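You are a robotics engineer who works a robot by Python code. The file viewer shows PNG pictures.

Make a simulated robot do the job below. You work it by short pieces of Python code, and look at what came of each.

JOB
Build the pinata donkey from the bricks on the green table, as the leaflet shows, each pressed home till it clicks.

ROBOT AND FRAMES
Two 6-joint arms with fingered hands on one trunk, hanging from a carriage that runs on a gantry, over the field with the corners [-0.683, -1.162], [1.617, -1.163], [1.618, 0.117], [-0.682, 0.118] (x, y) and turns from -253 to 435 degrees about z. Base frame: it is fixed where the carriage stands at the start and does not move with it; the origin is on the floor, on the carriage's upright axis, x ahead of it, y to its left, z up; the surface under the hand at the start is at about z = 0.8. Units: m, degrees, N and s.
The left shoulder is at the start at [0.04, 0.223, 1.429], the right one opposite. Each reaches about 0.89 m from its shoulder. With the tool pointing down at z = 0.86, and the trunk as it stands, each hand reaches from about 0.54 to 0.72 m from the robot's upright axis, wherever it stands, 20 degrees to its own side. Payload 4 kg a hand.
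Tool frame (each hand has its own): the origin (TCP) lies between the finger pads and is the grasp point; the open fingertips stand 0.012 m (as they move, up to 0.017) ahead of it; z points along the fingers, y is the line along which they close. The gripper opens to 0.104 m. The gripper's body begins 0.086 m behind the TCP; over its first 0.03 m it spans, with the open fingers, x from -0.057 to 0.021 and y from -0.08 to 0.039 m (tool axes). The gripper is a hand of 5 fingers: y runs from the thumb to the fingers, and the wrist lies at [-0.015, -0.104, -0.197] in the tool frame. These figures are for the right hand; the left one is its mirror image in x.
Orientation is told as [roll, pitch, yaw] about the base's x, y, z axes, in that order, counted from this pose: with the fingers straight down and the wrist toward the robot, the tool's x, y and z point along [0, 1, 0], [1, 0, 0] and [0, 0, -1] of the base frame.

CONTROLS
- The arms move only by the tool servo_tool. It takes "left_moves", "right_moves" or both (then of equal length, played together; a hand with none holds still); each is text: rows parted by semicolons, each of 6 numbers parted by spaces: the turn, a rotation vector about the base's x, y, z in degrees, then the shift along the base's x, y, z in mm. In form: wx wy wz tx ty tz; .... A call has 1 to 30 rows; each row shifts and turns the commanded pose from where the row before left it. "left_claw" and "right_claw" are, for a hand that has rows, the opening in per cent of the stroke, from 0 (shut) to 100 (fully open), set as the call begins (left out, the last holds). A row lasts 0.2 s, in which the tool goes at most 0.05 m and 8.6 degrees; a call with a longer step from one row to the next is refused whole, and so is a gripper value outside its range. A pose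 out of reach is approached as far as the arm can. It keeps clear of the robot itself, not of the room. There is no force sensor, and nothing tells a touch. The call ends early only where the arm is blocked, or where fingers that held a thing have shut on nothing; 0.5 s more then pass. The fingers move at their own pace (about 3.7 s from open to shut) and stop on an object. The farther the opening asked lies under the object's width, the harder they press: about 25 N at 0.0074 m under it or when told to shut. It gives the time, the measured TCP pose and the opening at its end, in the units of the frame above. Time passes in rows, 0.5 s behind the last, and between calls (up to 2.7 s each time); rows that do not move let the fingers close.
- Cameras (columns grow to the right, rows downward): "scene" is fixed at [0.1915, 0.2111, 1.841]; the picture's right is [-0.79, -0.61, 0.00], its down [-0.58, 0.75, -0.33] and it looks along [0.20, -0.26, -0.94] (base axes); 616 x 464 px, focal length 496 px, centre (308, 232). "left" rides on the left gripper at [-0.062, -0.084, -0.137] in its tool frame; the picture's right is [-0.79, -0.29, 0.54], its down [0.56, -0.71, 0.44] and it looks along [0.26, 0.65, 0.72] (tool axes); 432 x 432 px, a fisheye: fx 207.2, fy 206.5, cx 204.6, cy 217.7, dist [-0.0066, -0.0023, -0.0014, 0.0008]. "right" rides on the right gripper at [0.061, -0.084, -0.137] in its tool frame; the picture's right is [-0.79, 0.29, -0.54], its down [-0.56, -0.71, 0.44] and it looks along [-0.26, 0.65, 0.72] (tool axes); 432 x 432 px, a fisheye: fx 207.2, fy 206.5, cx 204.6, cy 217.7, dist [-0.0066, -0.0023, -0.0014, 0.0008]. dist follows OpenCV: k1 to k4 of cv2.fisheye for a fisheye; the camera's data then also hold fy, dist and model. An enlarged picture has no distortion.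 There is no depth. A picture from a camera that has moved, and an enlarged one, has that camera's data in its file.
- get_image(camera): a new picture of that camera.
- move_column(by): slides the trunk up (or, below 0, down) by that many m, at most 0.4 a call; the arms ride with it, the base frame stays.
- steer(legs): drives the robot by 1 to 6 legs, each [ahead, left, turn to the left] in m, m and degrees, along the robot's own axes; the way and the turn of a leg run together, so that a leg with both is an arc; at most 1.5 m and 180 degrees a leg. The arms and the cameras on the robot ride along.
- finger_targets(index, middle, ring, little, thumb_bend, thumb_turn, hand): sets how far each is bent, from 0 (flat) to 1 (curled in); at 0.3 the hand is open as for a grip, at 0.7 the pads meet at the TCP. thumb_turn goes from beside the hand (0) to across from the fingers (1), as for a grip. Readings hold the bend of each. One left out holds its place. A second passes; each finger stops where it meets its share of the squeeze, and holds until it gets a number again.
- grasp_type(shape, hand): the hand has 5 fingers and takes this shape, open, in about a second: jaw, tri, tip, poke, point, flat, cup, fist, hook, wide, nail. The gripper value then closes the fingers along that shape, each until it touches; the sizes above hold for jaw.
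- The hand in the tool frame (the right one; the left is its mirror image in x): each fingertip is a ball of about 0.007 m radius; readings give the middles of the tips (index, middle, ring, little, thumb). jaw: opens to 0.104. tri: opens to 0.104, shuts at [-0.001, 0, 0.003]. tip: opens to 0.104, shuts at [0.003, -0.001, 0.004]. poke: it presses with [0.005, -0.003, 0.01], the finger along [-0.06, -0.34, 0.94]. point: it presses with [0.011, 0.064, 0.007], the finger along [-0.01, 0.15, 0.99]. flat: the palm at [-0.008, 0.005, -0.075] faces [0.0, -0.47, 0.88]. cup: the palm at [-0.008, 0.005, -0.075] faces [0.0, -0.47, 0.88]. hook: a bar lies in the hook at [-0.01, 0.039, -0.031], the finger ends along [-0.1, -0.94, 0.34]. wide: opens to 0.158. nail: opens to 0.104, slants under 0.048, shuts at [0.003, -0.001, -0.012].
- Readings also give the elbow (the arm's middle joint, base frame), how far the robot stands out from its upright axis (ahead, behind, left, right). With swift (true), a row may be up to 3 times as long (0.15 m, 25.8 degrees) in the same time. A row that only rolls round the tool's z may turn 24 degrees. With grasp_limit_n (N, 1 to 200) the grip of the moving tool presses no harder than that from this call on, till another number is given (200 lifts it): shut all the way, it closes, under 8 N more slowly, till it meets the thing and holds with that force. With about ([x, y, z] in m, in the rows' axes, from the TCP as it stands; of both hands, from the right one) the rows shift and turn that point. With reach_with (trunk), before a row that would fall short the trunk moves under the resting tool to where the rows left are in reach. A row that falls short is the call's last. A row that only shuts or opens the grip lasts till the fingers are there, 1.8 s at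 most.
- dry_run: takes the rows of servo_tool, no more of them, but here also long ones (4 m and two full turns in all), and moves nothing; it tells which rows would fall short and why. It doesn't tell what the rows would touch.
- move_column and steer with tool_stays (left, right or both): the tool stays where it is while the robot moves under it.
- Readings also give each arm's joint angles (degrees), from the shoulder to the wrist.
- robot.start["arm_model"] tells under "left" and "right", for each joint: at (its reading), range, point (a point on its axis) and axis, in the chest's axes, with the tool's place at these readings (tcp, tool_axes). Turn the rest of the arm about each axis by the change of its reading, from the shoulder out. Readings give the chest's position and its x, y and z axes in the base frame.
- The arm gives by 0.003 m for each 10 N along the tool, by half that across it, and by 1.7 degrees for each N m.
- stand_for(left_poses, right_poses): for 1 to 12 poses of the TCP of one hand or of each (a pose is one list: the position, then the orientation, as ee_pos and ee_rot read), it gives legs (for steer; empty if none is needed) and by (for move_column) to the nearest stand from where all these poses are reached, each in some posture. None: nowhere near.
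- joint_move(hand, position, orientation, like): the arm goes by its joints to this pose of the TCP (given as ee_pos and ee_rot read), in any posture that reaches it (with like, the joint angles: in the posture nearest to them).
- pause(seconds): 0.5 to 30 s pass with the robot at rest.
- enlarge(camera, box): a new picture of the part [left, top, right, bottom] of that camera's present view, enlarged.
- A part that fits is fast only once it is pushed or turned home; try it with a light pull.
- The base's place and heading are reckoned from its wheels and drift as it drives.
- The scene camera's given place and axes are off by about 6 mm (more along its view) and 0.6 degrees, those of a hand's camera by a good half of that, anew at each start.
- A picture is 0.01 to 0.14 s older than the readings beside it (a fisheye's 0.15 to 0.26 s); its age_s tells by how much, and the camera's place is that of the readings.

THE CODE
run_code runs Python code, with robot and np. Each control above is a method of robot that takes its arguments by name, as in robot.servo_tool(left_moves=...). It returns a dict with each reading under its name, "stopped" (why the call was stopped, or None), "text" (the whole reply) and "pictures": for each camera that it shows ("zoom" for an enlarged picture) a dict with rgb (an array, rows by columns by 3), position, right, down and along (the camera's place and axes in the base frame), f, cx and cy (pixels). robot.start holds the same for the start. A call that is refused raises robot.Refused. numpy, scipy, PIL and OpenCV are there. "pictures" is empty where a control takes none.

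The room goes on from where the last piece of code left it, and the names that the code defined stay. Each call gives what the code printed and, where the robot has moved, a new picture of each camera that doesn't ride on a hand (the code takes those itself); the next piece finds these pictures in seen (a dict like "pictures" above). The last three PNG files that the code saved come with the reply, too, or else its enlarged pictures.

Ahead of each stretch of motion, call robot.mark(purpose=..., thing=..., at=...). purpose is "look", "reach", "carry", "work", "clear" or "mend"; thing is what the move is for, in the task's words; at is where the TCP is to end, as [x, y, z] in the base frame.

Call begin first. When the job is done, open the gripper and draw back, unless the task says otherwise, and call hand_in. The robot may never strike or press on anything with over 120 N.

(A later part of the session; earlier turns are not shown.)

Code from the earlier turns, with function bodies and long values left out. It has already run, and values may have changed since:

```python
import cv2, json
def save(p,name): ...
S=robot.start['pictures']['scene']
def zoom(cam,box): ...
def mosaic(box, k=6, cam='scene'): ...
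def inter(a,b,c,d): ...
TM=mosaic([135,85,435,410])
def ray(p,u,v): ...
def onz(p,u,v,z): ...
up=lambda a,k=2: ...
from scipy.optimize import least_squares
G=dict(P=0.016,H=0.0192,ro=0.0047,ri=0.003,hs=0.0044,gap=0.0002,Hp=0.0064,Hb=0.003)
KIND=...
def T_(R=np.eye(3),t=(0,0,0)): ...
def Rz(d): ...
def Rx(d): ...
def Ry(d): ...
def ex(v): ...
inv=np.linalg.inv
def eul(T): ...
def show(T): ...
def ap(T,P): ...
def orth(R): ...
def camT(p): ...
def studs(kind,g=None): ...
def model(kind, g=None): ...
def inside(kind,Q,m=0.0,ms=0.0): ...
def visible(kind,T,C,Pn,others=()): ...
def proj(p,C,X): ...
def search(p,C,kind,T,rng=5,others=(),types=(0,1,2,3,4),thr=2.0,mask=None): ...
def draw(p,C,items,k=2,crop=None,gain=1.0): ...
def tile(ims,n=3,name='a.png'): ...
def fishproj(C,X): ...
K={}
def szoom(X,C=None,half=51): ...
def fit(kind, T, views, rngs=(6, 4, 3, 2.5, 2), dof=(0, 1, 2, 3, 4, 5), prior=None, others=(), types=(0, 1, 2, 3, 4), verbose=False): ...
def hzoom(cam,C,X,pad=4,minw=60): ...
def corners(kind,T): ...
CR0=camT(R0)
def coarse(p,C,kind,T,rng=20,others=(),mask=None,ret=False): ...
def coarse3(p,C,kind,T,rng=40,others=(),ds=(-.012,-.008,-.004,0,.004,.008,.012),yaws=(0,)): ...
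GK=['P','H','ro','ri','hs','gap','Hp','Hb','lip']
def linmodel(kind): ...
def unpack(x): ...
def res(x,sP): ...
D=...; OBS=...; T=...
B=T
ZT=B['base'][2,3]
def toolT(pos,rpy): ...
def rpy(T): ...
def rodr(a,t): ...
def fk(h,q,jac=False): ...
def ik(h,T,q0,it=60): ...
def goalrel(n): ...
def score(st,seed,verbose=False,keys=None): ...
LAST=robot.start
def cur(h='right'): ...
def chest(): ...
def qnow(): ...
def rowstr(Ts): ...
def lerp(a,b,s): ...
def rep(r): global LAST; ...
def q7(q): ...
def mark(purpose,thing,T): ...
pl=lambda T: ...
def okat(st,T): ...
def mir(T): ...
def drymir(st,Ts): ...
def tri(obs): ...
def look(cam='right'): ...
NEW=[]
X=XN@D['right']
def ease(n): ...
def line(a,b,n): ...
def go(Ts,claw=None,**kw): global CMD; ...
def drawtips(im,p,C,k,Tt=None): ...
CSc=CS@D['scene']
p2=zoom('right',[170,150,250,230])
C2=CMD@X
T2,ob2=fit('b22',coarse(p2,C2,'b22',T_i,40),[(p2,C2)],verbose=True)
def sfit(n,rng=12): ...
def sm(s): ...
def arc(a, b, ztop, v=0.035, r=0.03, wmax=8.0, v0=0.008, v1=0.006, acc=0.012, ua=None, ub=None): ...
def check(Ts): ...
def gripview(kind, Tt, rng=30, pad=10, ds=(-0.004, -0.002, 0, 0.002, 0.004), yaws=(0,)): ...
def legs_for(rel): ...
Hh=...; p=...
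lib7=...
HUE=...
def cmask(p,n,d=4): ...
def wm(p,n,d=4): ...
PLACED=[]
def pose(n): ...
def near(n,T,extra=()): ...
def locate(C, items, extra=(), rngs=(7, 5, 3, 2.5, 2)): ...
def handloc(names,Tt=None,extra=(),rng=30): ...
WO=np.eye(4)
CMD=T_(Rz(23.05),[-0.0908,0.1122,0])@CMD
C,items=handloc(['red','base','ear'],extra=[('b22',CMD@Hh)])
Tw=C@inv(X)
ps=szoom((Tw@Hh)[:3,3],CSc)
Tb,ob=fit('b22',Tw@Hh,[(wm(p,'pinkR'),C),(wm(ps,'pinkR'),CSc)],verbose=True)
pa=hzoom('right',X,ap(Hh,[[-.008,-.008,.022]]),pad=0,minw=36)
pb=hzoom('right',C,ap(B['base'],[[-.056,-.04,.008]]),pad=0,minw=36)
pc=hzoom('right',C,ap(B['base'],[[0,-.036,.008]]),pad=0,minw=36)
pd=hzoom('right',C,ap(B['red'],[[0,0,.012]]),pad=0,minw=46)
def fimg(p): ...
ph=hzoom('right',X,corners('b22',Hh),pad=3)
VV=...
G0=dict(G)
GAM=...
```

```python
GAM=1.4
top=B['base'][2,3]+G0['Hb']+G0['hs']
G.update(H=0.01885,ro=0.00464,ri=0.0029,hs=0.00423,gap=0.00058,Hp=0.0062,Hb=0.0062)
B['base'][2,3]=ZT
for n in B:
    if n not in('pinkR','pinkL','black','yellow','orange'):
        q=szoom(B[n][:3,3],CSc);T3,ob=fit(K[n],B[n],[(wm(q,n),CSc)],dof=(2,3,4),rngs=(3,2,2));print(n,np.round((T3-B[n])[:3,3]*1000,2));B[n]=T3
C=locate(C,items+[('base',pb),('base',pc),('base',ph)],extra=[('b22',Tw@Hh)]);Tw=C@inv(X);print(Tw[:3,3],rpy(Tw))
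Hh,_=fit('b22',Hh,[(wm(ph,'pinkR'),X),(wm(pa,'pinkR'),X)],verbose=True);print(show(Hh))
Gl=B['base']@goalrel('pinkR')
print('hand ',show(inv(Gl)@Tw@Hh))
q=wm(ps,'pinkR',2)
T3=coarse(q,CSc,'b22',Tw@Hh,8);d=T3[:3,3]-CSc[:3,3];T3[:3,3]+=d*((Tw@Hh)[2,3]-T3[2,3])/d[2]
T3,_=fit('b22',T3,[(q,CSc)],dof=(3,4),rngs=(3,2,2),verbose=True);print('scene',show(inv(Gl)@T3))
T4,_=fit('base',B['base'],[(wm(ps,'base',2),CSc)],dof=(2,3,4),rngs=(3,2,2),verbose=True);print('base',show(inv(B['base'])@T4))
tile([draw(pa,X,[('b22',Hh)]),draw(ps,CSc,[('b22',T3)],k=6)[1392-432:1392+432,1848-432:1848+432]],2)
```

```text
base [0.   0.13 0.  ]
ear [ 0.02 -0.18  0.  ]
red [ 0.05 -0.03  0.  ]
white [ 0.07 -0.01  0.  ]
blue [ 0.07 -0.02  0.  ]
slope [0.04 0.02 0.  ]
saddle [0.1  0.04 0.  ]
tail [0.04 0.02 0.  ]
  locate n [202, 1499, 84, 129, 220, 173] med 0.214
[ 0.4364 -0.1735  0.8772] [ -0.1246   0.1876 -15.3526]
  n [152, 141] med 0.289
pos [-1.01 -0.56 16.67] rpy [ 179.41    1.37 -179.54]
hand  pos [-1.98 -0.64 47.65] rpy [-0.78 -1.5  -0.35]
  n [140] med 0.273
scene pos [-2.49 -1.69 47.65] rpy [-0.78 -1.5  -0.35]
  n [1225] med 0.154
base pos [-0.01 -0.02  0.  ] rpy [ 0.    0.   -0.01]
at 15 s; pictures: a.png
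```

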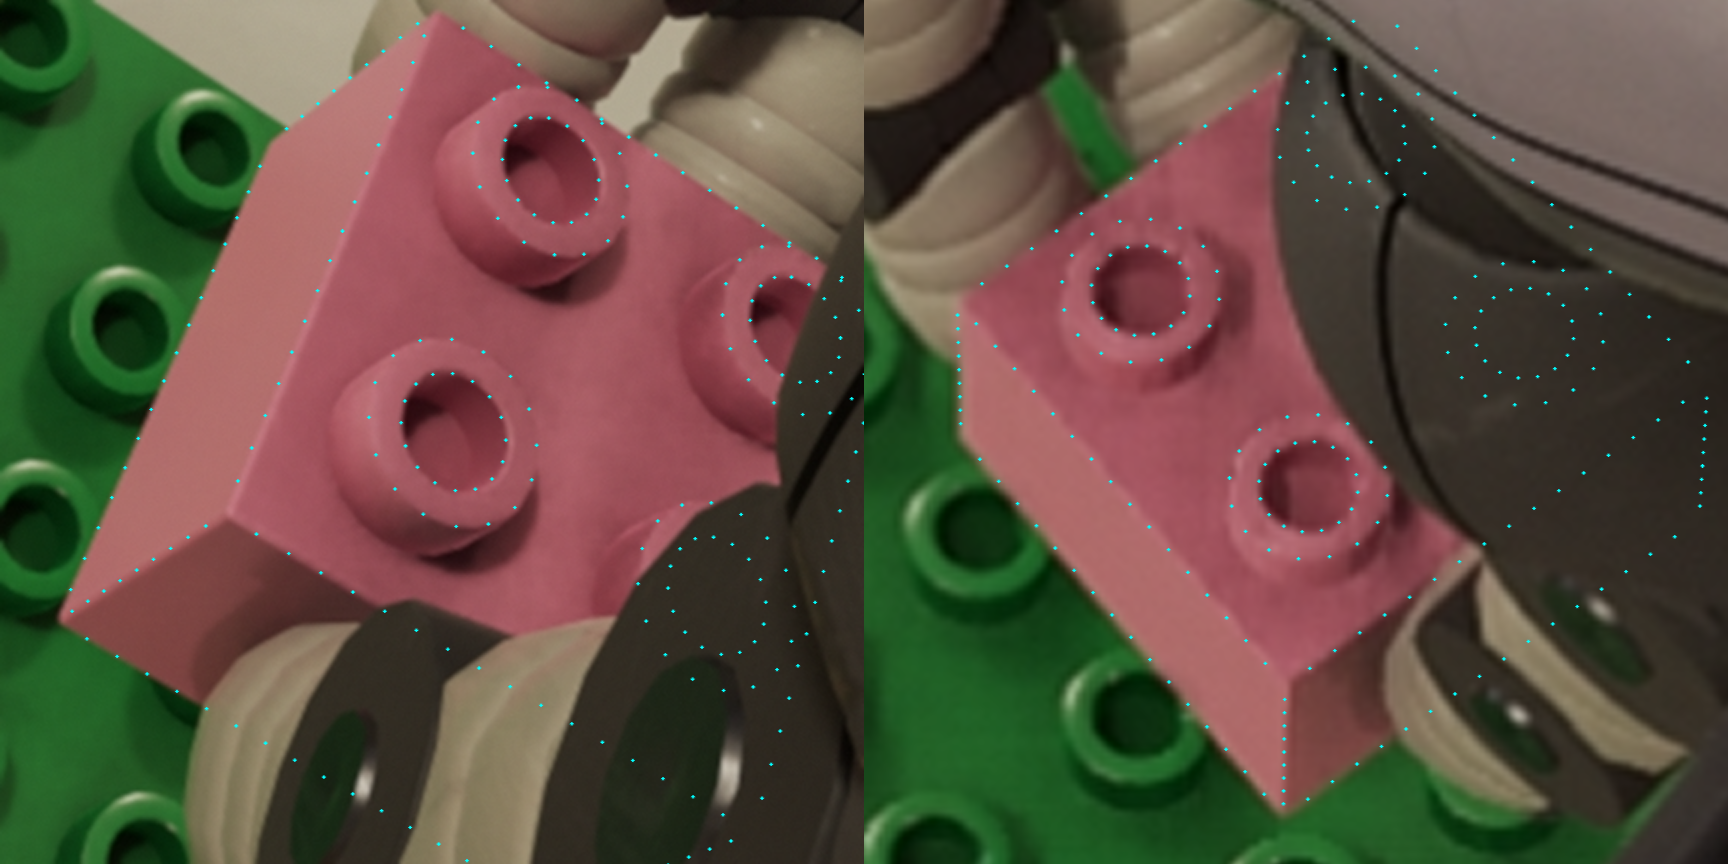

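```python
lib8=r'''
def measure(n,refs=('base',),refit=True,pic=True,dof=(0,1,2,3,4,5)):
    # held brick against its place, from the hand camera; checked with the scene camera
    global Hh,Tw,WO,PICS
    kind=K[n]
    ph=hzoom('right',X,corners(kind,Hh),pad=6)
    if refit:
        q=wm(ph,n);Hh,_=fit(kind,coarse3(q,X,kind,Hh,25,ds=(-.002,0,.002)),[(q,X)],rngs=(8,6,4,3,2),verbose=True,dof=dof)
    C,items=handloc(list(refs),extra=[(kind,WO@CMD@Hh)])
    C=locate(C,items+[(m,ph) for m in refs if m=='base' or m in PLACED],extra=[(kind,C@inv(X)@Hh)],rngs=(3,2))
    Tw=C@inv(X);Gl=B['base']@goalrel(n);E=inv(Gl)@Tw@Hh
    print('  in tool',show(Hh));print('  tool seen',Tw[:3,3],np.round(rpy(Tw),2),'minus cmd',np.round((Tw-CMD)[:3,3]*1000,1));print('  hand  view, from goal',show(E))
    ps=szoom((Tw@Hh)[:3,3],CSc);q=wm(ps,n,2)
    T3=coarse(q,CSc,kind,Tw@Hh,8);d=T3[:3,3]-CSc[:3,3];T3[:3,3]+=d*((Tw@Hh)[2,3]-T3[2,3])/d[2]
    try:
        T3,ob=fit(kind,T3,[(q,CSc)],dof=(3,4),rngs=(3,2,2))
        T4,_=fit('base',B['base'],[(wm(ps,'base',2),CSc)],dof=(2,3,4),rngs=(6,4,3,2,2),others=near('base',B['base']))
        print('  scene view, from goal',np.round((inv(T4@goalrel(n))@T3)[:3,3]*1000,2),len(ob[0][0]),'| plate moved',show(inv(B['base'])@T4))
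    except Exception as e: print('scene fit failed',e)
    PICS=(ph,ps,items,C)
    if pic:
        al=[(K[m],pose(m)) for m in ['base']+PLACED]
        tile([draw(ph,C,[(kind,Tw@Hh)]+al,gain=1.3),draw(ps,CSc,[(kind,Tw@Hh)],k=3,gain=1.3)[696-432:696+432,924-432:924+432]],2)
    return E
def aim(n,dz,off=(0,0)):
    # commanded pose that puts the held brick dz over its seat
    return CMD@inv(Tw)@B['base']@goalrel(n)@T_(t=[off[0],off[1],dz])@inv(Hh)
'''
exec(lib8)
go(line(CMD,aim('pinkR',0.009),5))
E=measure('pinkR')
```

```text
t 16.9 stopped None pos [0.4353, -0.1757, 0.8375] rot [1.6, -0.9, -14.9] w 0.0219
   tips [[6.9, 19.5, 4.2], [-10.1, 19.0, 4.5], [-27.1, -3.9, -66.1], [-43.7, -7.2, -70.1], [0.0, -21.9, 3.2]] bend [0.61, 0.61, 1.0, 1.0, 0.59, 1.0] 
   q [-17.0, 22.7, 0.0, 90.5, -7.8, -45.6, 54.8] base [-0.0912, 0.1122, 23.0] chest [-0.0908, 0.1118, 1.4298]
   cmd [ 0.4346 -0.175   0.8371] [  1.49  -0.79 -14.86] off mm [ 0.7 -0.7  0.4] deg [ 0.08 -0.13 -0.04]
  n [153] med 0.194
  locate n [1369] med 0.223
  locate n [1327] med 0.208
  locate n [1325, 135] med 0.212
  in tool pos [-1.01 -0.66 16.56] rpy [ 179.35    1.38 -179.57]
  tool seen [ 0.4355 -0.1747  0.8376] [  1.66  -0.61 -14.79] minus cmd [0.9 0.2 0.5]
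  hand  view, from goal pos [-1.02 -1.07  8.08] rpy [-0.06  0.29  0.25]
  scene view, from goal [-0.98 -0.34  8.08] 150 | plate moved pos [ 0.01 -0.    0.  ] rpy [ 0.  0. -0.]
at 17 s; pictures: scene, a.png
```

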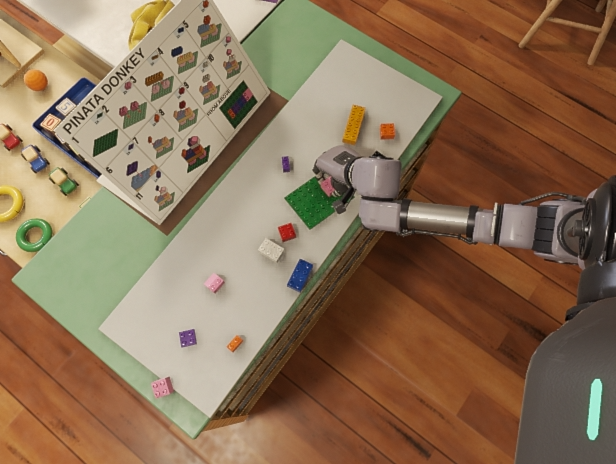

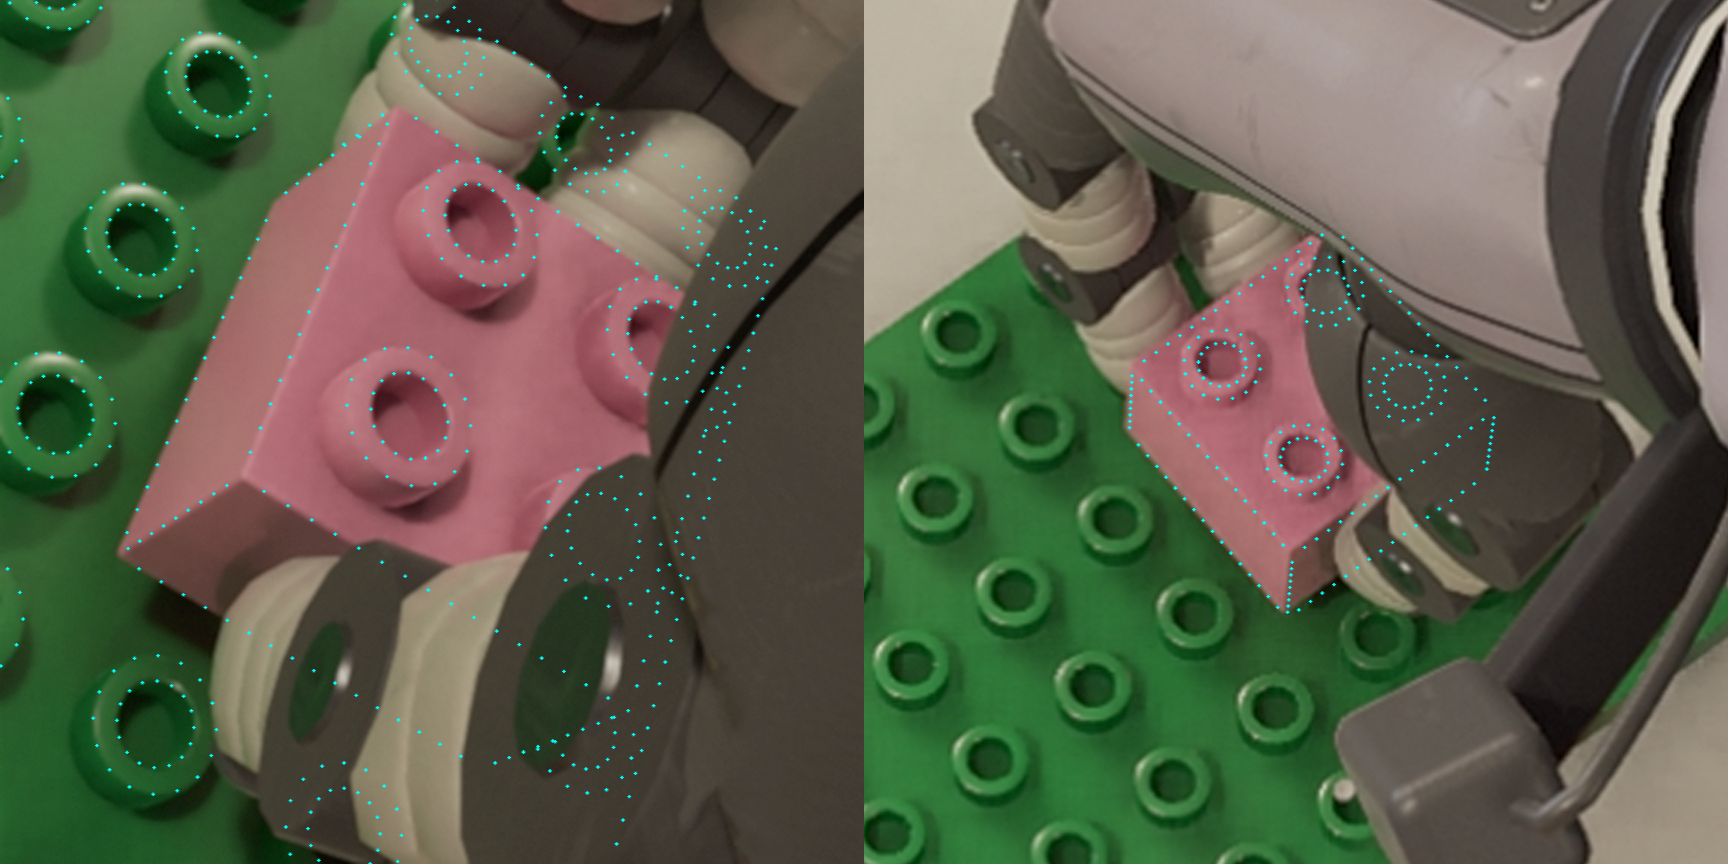

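```python
E=measure('pinkR',pic=False)
rep(robot.pause(seconds=0.5))
E=measure('pinkR',pic=False)
```

```text
n [153] med 0.209
  locate n [1375] med 0.223
  locate n [1328] med 0.205
  locate n [1327, 135] med 0.207
  in tool pos [-1.01 -0.67 16.56] rpy [ 179.34    1.38 -179.56]
  tool seen [ 0.4355 -0.1747  0.8376] [  1.65  -0.61 -14.79] minus cmd [0.9 0.2 0.5]
  hand  view, from goal pos [-1.02 -1.08  8.08] rpy [-0.06  0.28  0.24]
  scene view, from goal [-0.95 -0.34  8.08] 151 | plate moved pos [ 0.03 -0.03  0.  ] rpy [ 0.  0. -0.]
t 17.4 stopped None pos [0.4352, -0.1758, 0.8374] rot [1.6, -0.9, -14.9] w 0.0219
   tips [[6.9, 19.5, 4.2], [-10.1, 19.0, 4.5], [-27.1, -3.9, -66.1], [-43.7, -7.2, -70.1], [0.0, -21.9, 3.2]] bend [0.61, 0.61, 1.0, 1.0, 0.59, 1.0] 
   q [-17.0, 22.7, 0.0, 90.4, -7.8, -45.6, 54.8] base [-0.0912, 0.1122, 23.0] chest [-0.0909, 0.1118, 1.4298]
  n [152] med 0.191
  locate n [1374] med 0.225
  locate n [1331] med 0.208
  locate n [1327, 137] med 0.215
  in tool pos [-1.01 -0.66 16.57] rpy [ 179.35    1.39 -179.57]
  tool seen [ 0.4361 -0.1749  0.8379] [  1.68  -0.66 -14.78] minus cmd [1.5 0.1 0.8]
  hand  view, from goal pos [-1.03 -0.38  8.38] rpy [0.   0.3  0.25]
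  scene view, from goal [-1.06 -0.51  8.38] 151 | plate moved pos [-0.01  0.01  0.  ] rpy [ 0.    0.   -0.01]
at 17 s; pictures: scene, 213_zoom.png, 214_zoom.png, 215_zoom.png
```

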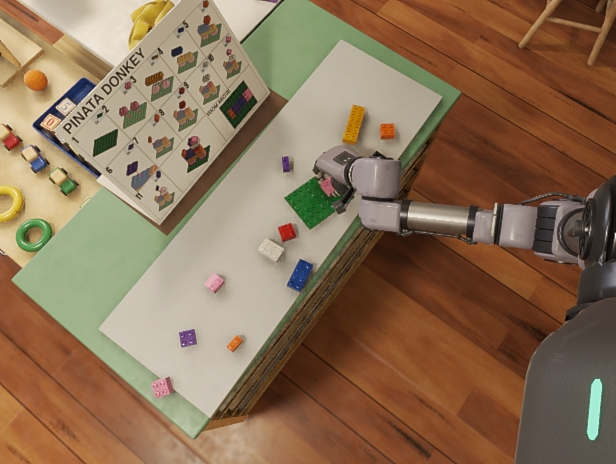

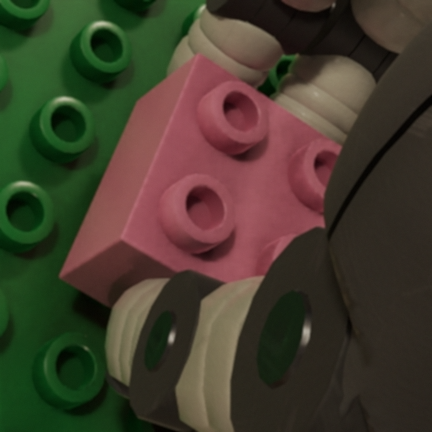

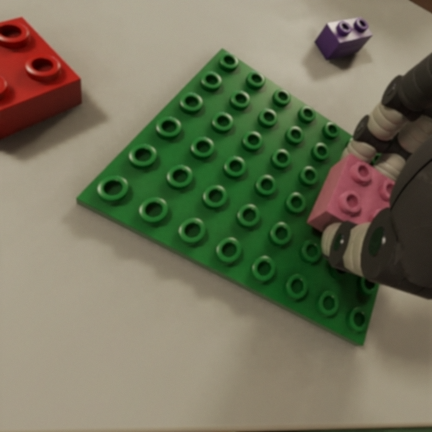

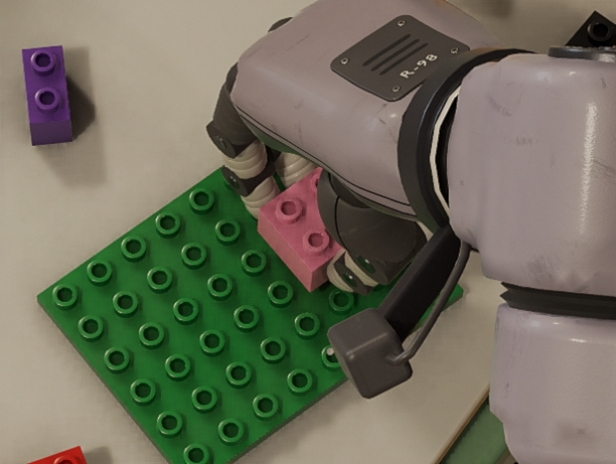

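```python
a1=aim('pinkR',0.0065);a2=aim('pinkR',0.005);a3=aim('pinkR',0.002);a4=aim('pinkR',-0.001)
mark('work','pink 2x2 brick (front leg)',a4)
go([a1,a2,a3,a4,a4])
E=measure('pinkR')
```

```text
t 18.6 stopped None pos [0.4358, -0.1764, 0.8305] rot [1.2, -0.6, -15.2] w 0.0226
   tips [[7.0, 18.3, 4.0], [-9.8, 17.3, 2.9], [-27.1, -3.9, -66.1], [-43.7, -7.2, -70.1], [0.0, -21.9, 3.2]] bend [0.62, 0.62, 1.0, 1.0, 0.58, 1.0] 
   q [-16.2, 22.1, 0.0, 88.8, -8.4, -45.3, 54.8] base [-0.0913, 0.1122, 23.0] chest [-0.0908, 0.1117, 1.43]
   cmd [ 0.4347 -0.176   0.8277] [  1.19  -0.78 -15.11] off mm [ 1.1 -0.4  2.8] deg [ 0.06  0.18 -0.09]
  n [147] med 0.166
  locate n [1345] med 0.226
  locate n [1307] med 0.212
  locate n [1306, 132] med 0.215
  in tool pos [-1.   -1.45 15.63] rpy [ 179.02    1.58 -179.85]
  tool seen [ 0.4367 -0.1758  0.8322] [  1.3   -0.47 -15.37] minus cmd [2.  0.2 4.5]
  hand  view, from goal pos [-0.19 -0.45  3.61] rpy [-0.52 -0.27 -0.07]
  scene view, from goal [-0.18 -0.4   3.61] 142 | plate moved pos [-0.12  0.26  0.  ] rpy [0.   0.   0.14]
at 19 s; pictures: scene, a.png
```

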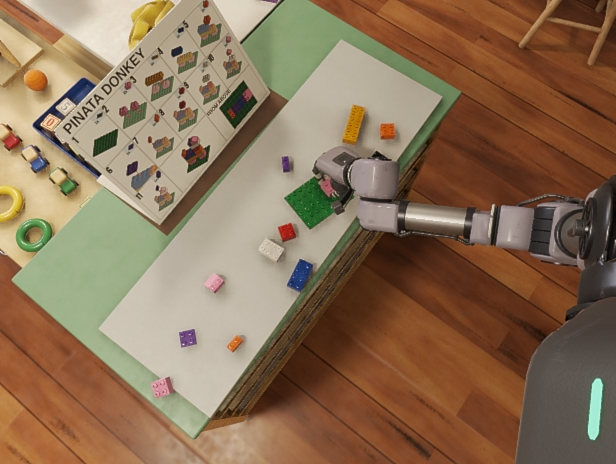

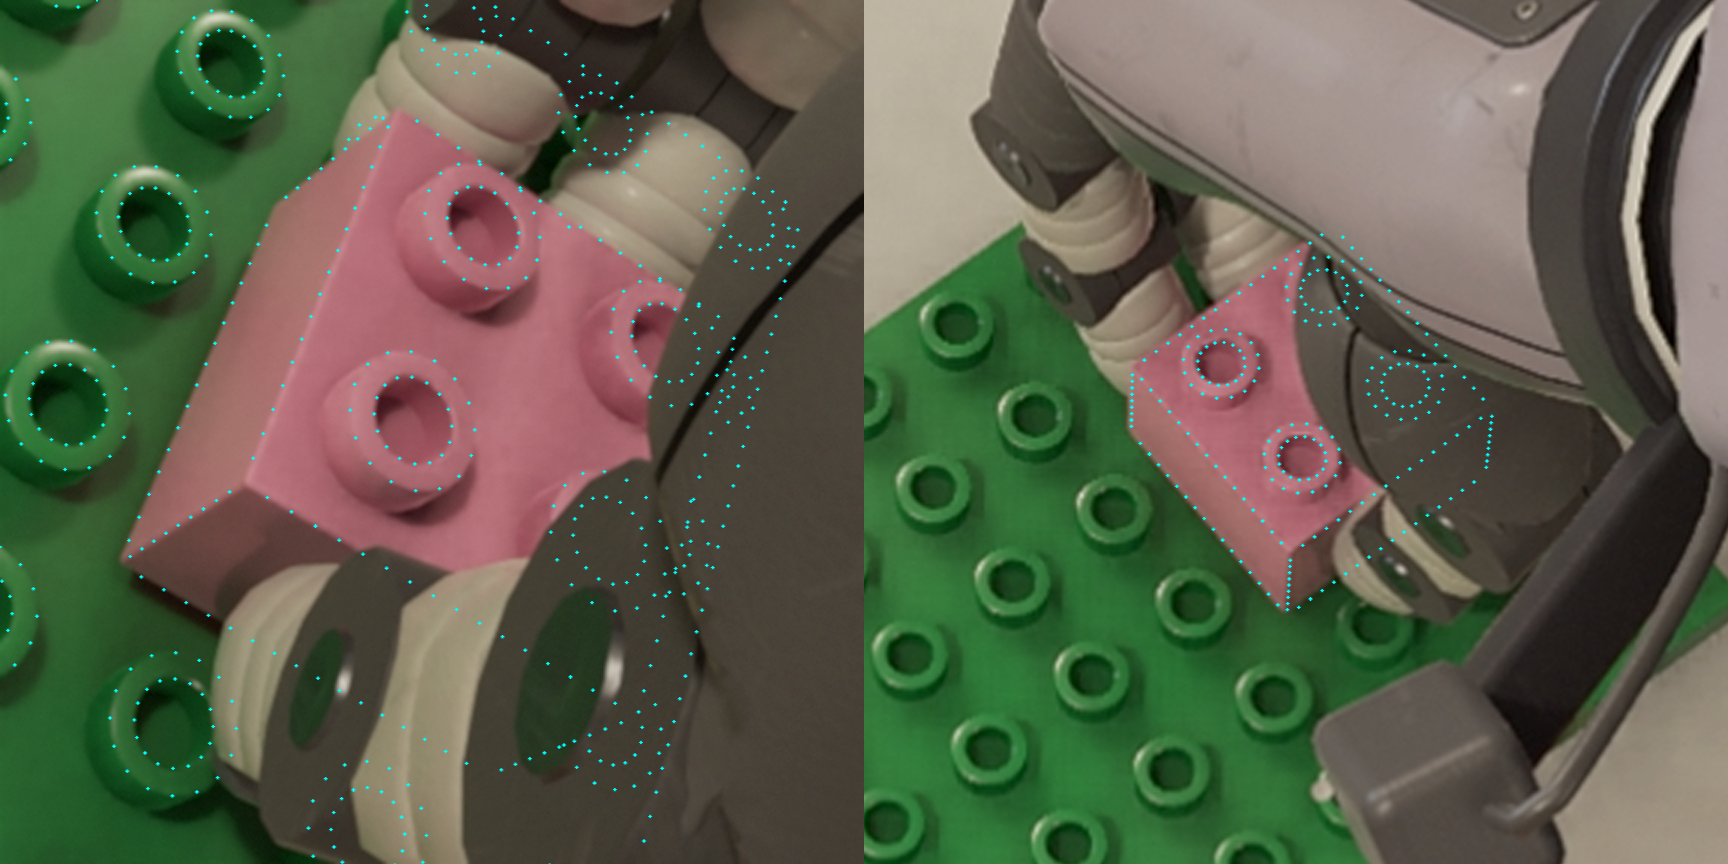

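```python
def push(dx,dy,dz,n=3,hold=1,**kw):
    t=T_(t=B['base'][:3,:3]@np.array([dx,dy,dz])/1000)@CMD
    return go([lerp(CMD,t,(i+1)/n) for i in range(n)]+[t]*hold,**kw)
push(0.1,0.3,-6)
E=measure('pinkR')
```

```text
t 19.6 stopped None pos [0.4364, -0.1763, 0.8311] rot [1.3, -0.3, -15.2] w 0.0244
   tips [[6.7, 17.0, 3.6], [-9.8, 17.3, 2.9], [-27.1, -3.9, -66.1], [-43.7, -7.2, -70.1], [-0.1, -22.8, 2.2]] bend [0.62, 0.63, 1.0, 1.0, 0.57, 1.0] 
   q [-15.9, 22.1, 0.0, 88.6, -7.7, -45.3, 54.3] base [-0.0913, 0.1122, 23.0] chest [-0.0906, 0.1113, 1.43]
   cmd [ 0.435  -0.1762  0.8217] [  1.19  -0.78 -15.11] off mm [ 1.4 -0.1  9.4] deg [ 0.23  0.44 -0.09]
  n [147] med 0.221
  locate n [1352] med 0.229
  locate n [1301] med 0.199
  locate n [1295, 122] med 0.203
  in tool pos [-1.27 -2.09 15.39] rpy [ 179.22    2.6  -179.45]
  tool seen [ 0.4376 -0.1758  0.8316] [  1.41  -0.28 -15.08] minus cmd [2.6 0.4 9.9]
  hand  view, from goal pos [-0.18 -0.32  3.25] rpy [-0.51 -1.19 -0.17]
  scene view, from goal [-0.27 -0.32  3.25] 140 | plate moved pos [-0.13  0.3   0.  ] rpy [0.   0.   0.15]
at 20 s; pictures: scene, a.png
```

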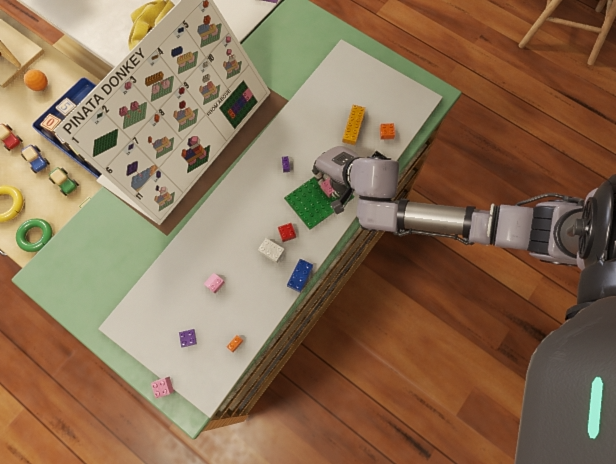

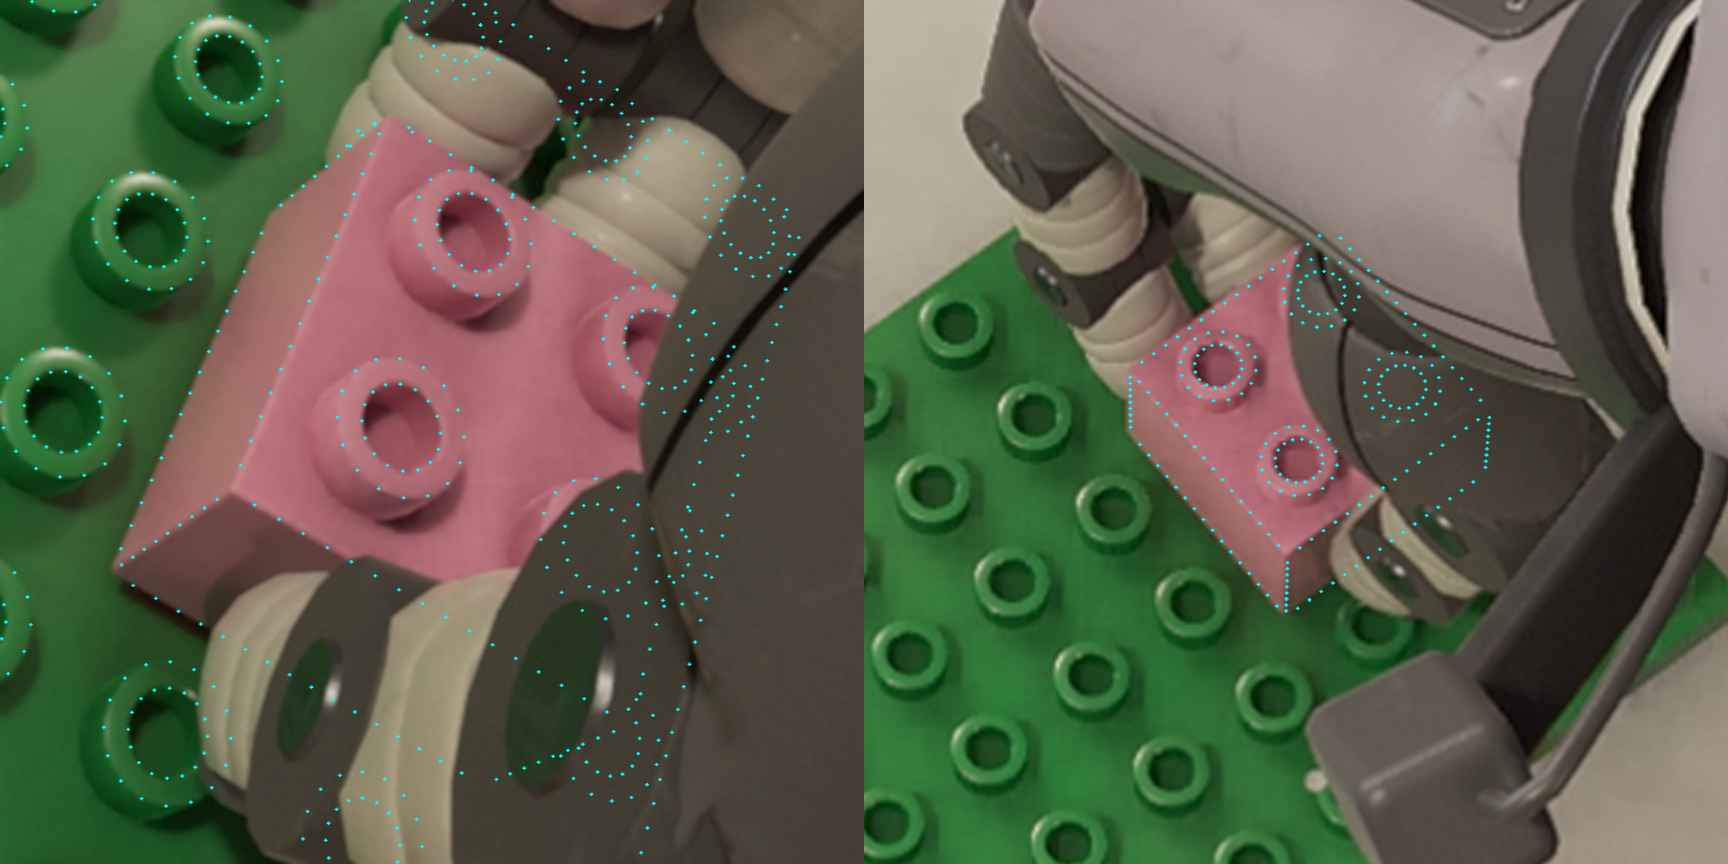

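```python
ph,ps,items,C=PICS
T0w=CR0@D['right']@inv(X)
sv_=LAST;LAST=robot.start
a=drawtips(up(TM['rgb'][:220,1560:1800],4),dict(TM,cx=TM['cx']-1560),CSc,4,T0w)
b=drawtips(up(S['rgb'][20:120,340:440],9),dict(S,cx=S['cx']-340,cy=S['cy']-20),CSc,9,T0w)
LAST=sv_
br=lambda im:(255*(im/255.)**0.65).astype(np.uint8)
c=drawtips(br(up(ps['rgb'],4)),ps,CSc,4,Tw)[928-450:928+450,1232-450:1232+450]
q=hzoom('right',X,[[0,-.04,0.01],[0,.04,0.0],[.02,0,.02],[-.02,0,0]],pad=4)
d=drawtips(br(up(q['rgb'],2)),q,X,2,np.eye(4))
tile([a,b,c,d],2)
```

```text
at 20 s; pictures: a.png
```

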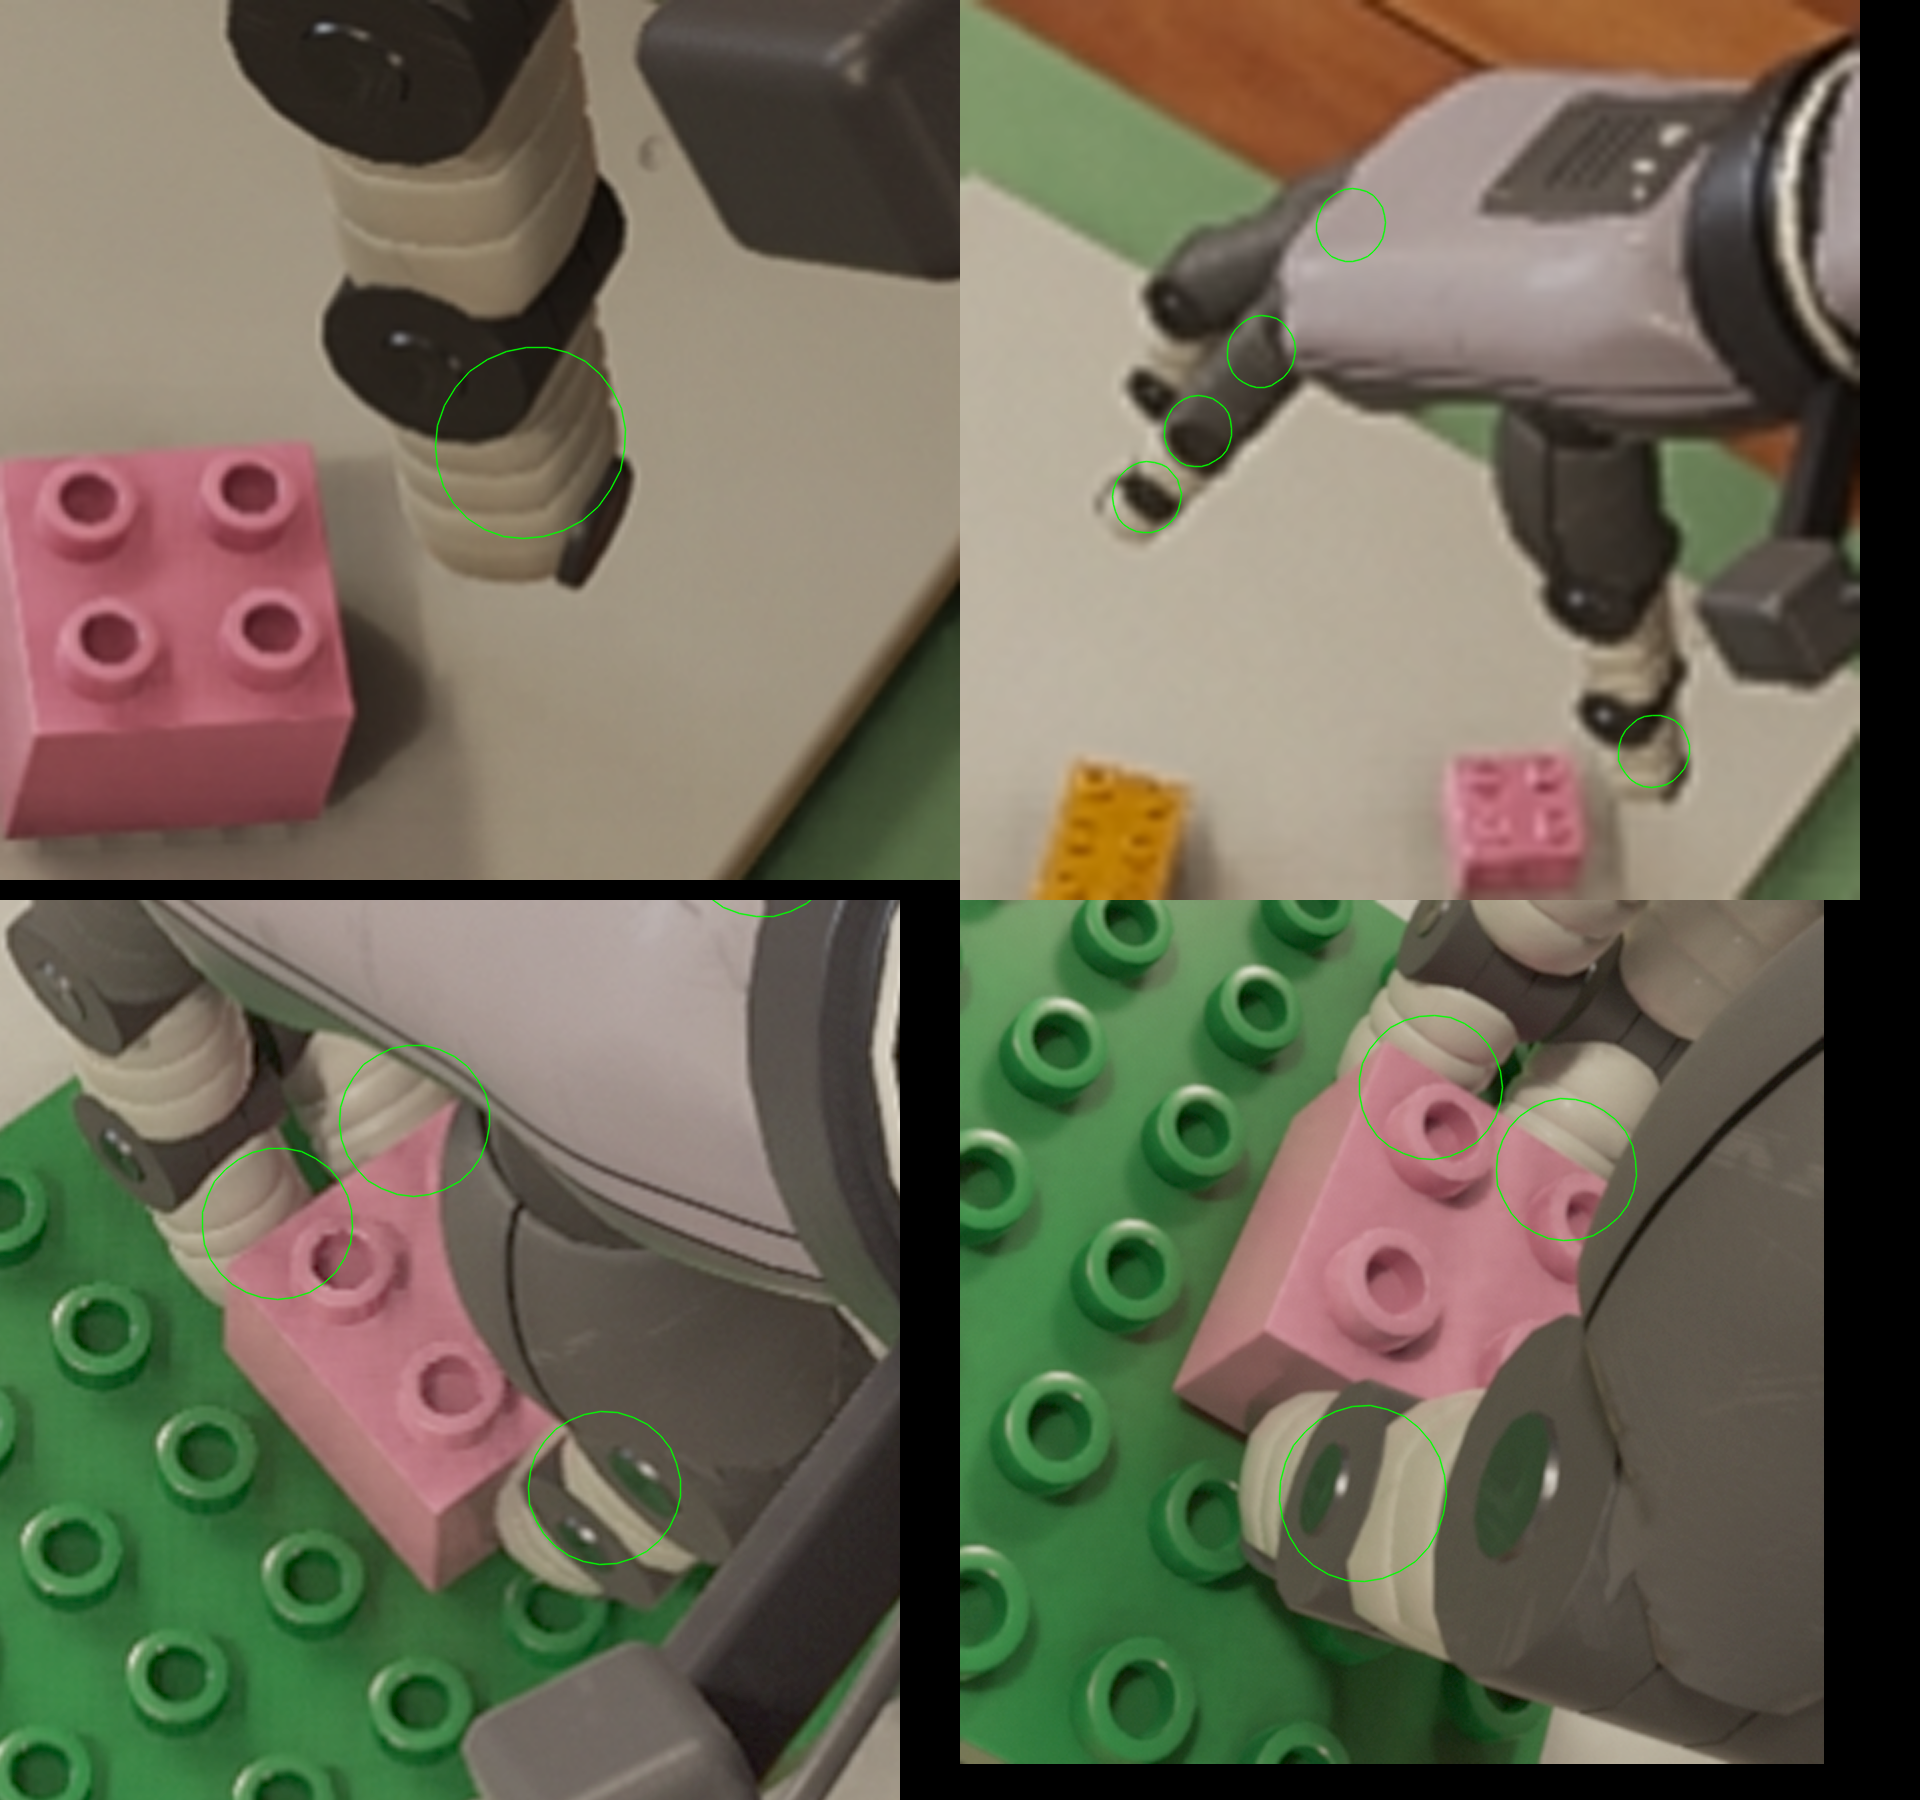

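```python
mark('work','pink 2x2 brick (front leg)',CMD)
push(0,0,7.5,n=2,hold=0)
t=T_(t=[0,0,0.0062])@toolT(CMD[:3,3],[0,0,rpy(CMD)[2]])
go([CMD,CMD,CMD,lerp(CMD,t,.5),t,t],claw=36)
Hh=inv(CMD)@T_(t=[-0.0015,0,-0.001])@B['base']@goalrel('pinkR')@T_(t=[0,0,0.003])
E=measure('pinkR')
```

```text
t 20.4 stopped None pos [0.436, -0.1763, 0.8314] rot [1.2, -0.5, -15.1] w 0.0231
   tips [[6.8, 18.2, 4.3], [-9.8, 17.3, 2.9], [-27.1, -3.9, -66.1], [-43.7, -7.2, -70.1], [-0.1, -22.8, 2.2]] bend [0.62, 0.62, 1.0, 1.0, 0.57, 1.0] 
   q [-16.1, 22.1, 0.0, 88.8, -8.2, -45.3, 54.7] base [-0.0912, 0.1122, 23.0] chest [-0.0906, 0.1118, 1.4296]
   cmd [ 0.435  -0.1762  0.8292] [  1.19  -0.78 -15.11] off mm [ 1.  -0.1  2.2] deg [0.08 0.27 0.01]
t 22.7 stopped None pos [0.4354, -0.1771, 0.8344] rot [0.0, 0.1, -15.3] w 0.037
   tips [[7.6, 26.0, 3.7], [-10.0, 26.2, 4.3], [-25.8, -7.2, -54.4], [-41.9, -9.5, -62.3], [0.2, -27.7, 2.7]] bend [0.56, 0.55, 0.95, 0.96, 0.56, 1.0] 
   q [-16.0, 22.2, 0.0, 89.9, -8.0, -47.6, 53.8] base [-0.0912, 0.1122, 23.0] chest [-0.0909, 0.1117, 1.4298]
   cmd [ 0.435  -0.1762  0.8354] [  0.     0.   -15.11] off mm [ 0.4 -0.9 -1. ] deg [ 0.03  0.1  -0.19]
  n [165] med 0.232
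  locate n [1337] med 0.227
  locate n [1295] med 0.214
  locate n [1297, 135] med 0.219
  in tool pos [-0.72 -0.06 20.62] rpy [-179.99    1.56 -179.97]
  tool seen [ 0.436  -0.1758  0.8363] [  0.2    0.15 -15.35] minus cmd [1.  0.5 0.8]
  hand  view, from goal pos [-0.08  0.05  2.71] rpy [-0.14 -1.36  0.09]
  scene view, from goal [-0.02 -0.05  2.71] 137 | plate moved pos [-0.11  0.33  0.  ] rpy [0.   0.   0.15]
at 23 s; pictures: scene, a.png
```

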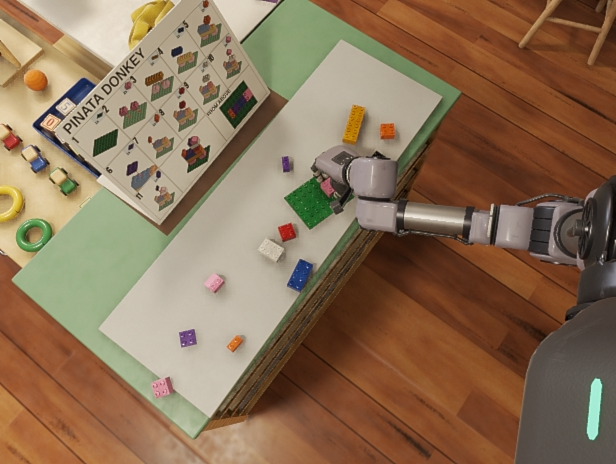

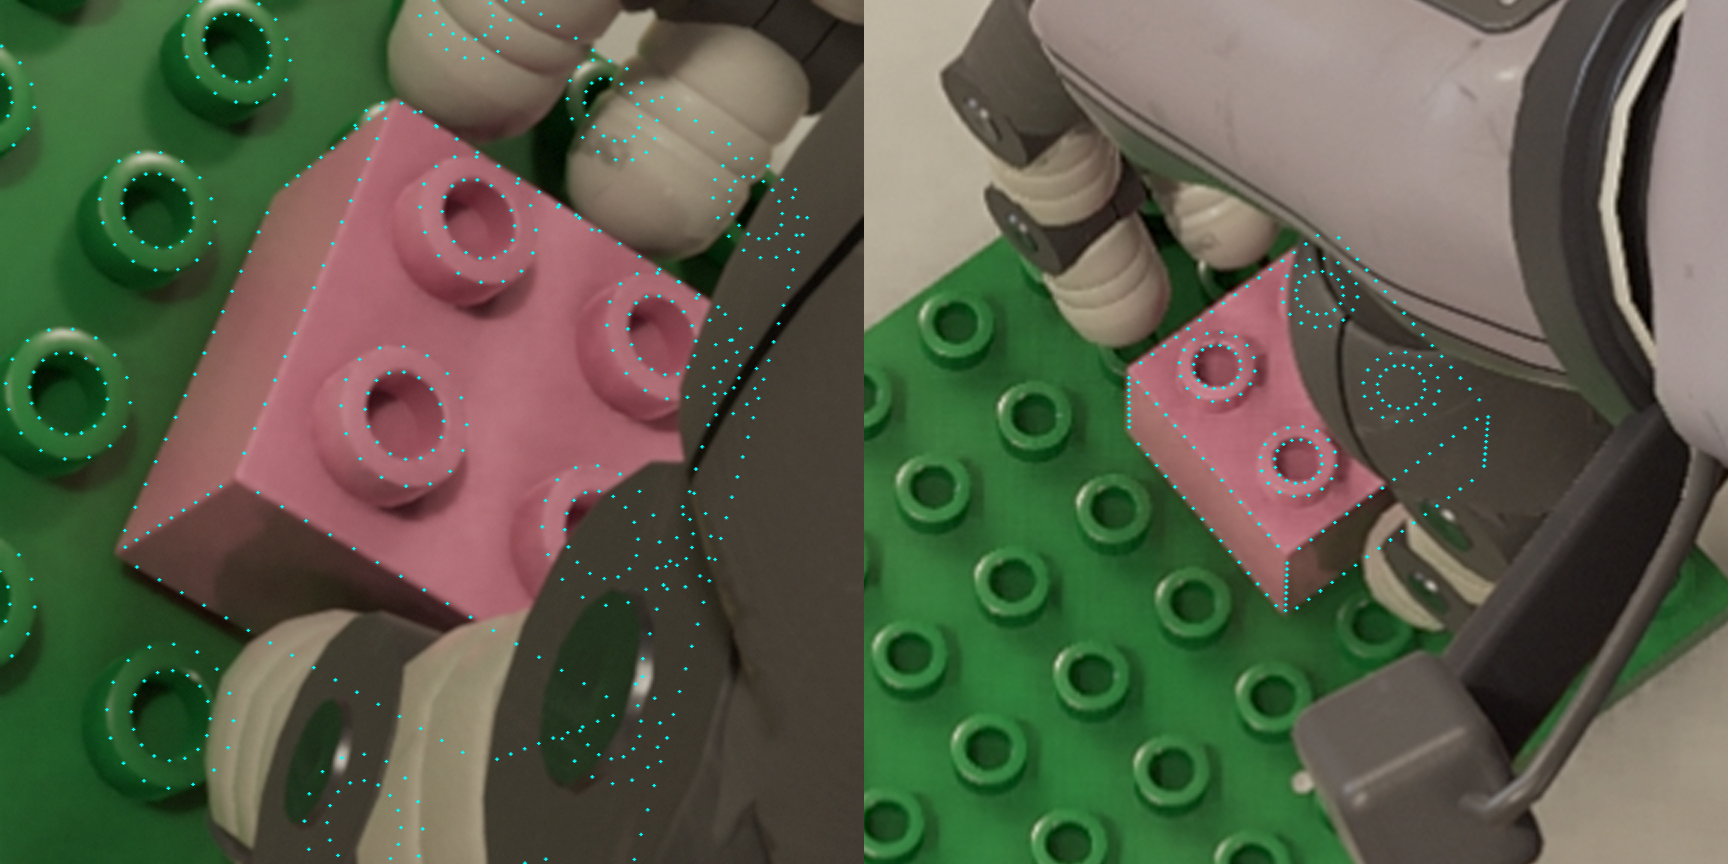

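```python
t=T_(t=[0,0,0.0012])@CMD
go([t]*6,claw=0)
push(0,0,-10,n=5)
Hh=T_(t=[0,-0.001,0.0])@Hh
E=measure('pinkR')
```

```text
t 24.4 stopped None pos [0.4354, -0.1771, 0.8375] rot [0.0, 0.1, -15.3] w 0.0234
   tips [[7.3, 19.7, 4.1], [-10.3, 19.9, 3.9], [-26.7, -7.5, -62.0], [-42.2, -8.3, -68.1], [0.2, -21.1, 3.4]] bend [0.6, 0.61, 1.0, 1.0, 0.59, 1.0] 
   q [-16.1, 22.3, 0.0, 90.3, -8.0, -47.8, 53.8] base [-0.0912, 0.1122, 23.0] chest [-0.0909, 0.1118, 1.4298]
   cmd [ 0.435  -0.1762  0.8366] [  0.     0.   -15.11] off mm [ 0.4 -0.9  0.9] deg [ 0.03  0.1  -0.19]
t 25.7 stopped None pos [0.4367, -0.1776, 0.8319] rot [0.0, -0.1, -15.1] w 0.0234
   tips [[7.4, 18.4, 4.4], [-10.1, 19.1, 4.7], [-26.8, -5.4, -65.8], [-43.1, -7.9, -71.0], [-0.5, -20.8, 3.0]] bend [0.61, 0.61, 1.0, 1.0, 0.59, 1.0] 
   q [-15.7, 21.8, 0.0, 89.1, -8.5, -47.0, 53.8] base [-0.0913, 0.1121, 23.0] chest [-0.0909, 0.1113, 1.4299]
   cmd [ 0.435  -0.1762  0.8266] [  0.     0.   -15.11] off mm [ 1.7 -1.4  5.3] deg [-0.03 -0.1   0.01]
  n [157] med 0.241
  locate n [1361] med 0.231
  locate n [1321] med 0.212
  locate n [1318, 143] med 0.223
  in tool pos [-0.29 -0.61 20.22] rpy [ 178.92    0.38 -179.33]
  tool seen [ 0.436  -0.1761  0.8339] [  0.13   0.11 -14.79] minus cmd [1.1 0.2 7.3]
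  hand  view, from goal pos [-0.19 -0.34  0.79] rpy [-1.19 -0.26 -0.  ]
  scene view, from goal [-0.18 -0.43  0.79] 134 | plate moved pos [0.09 0.74 0.  ] rpy [ 0.    0.   -0.33]
at 26 s; pictures: scene, a.png
```

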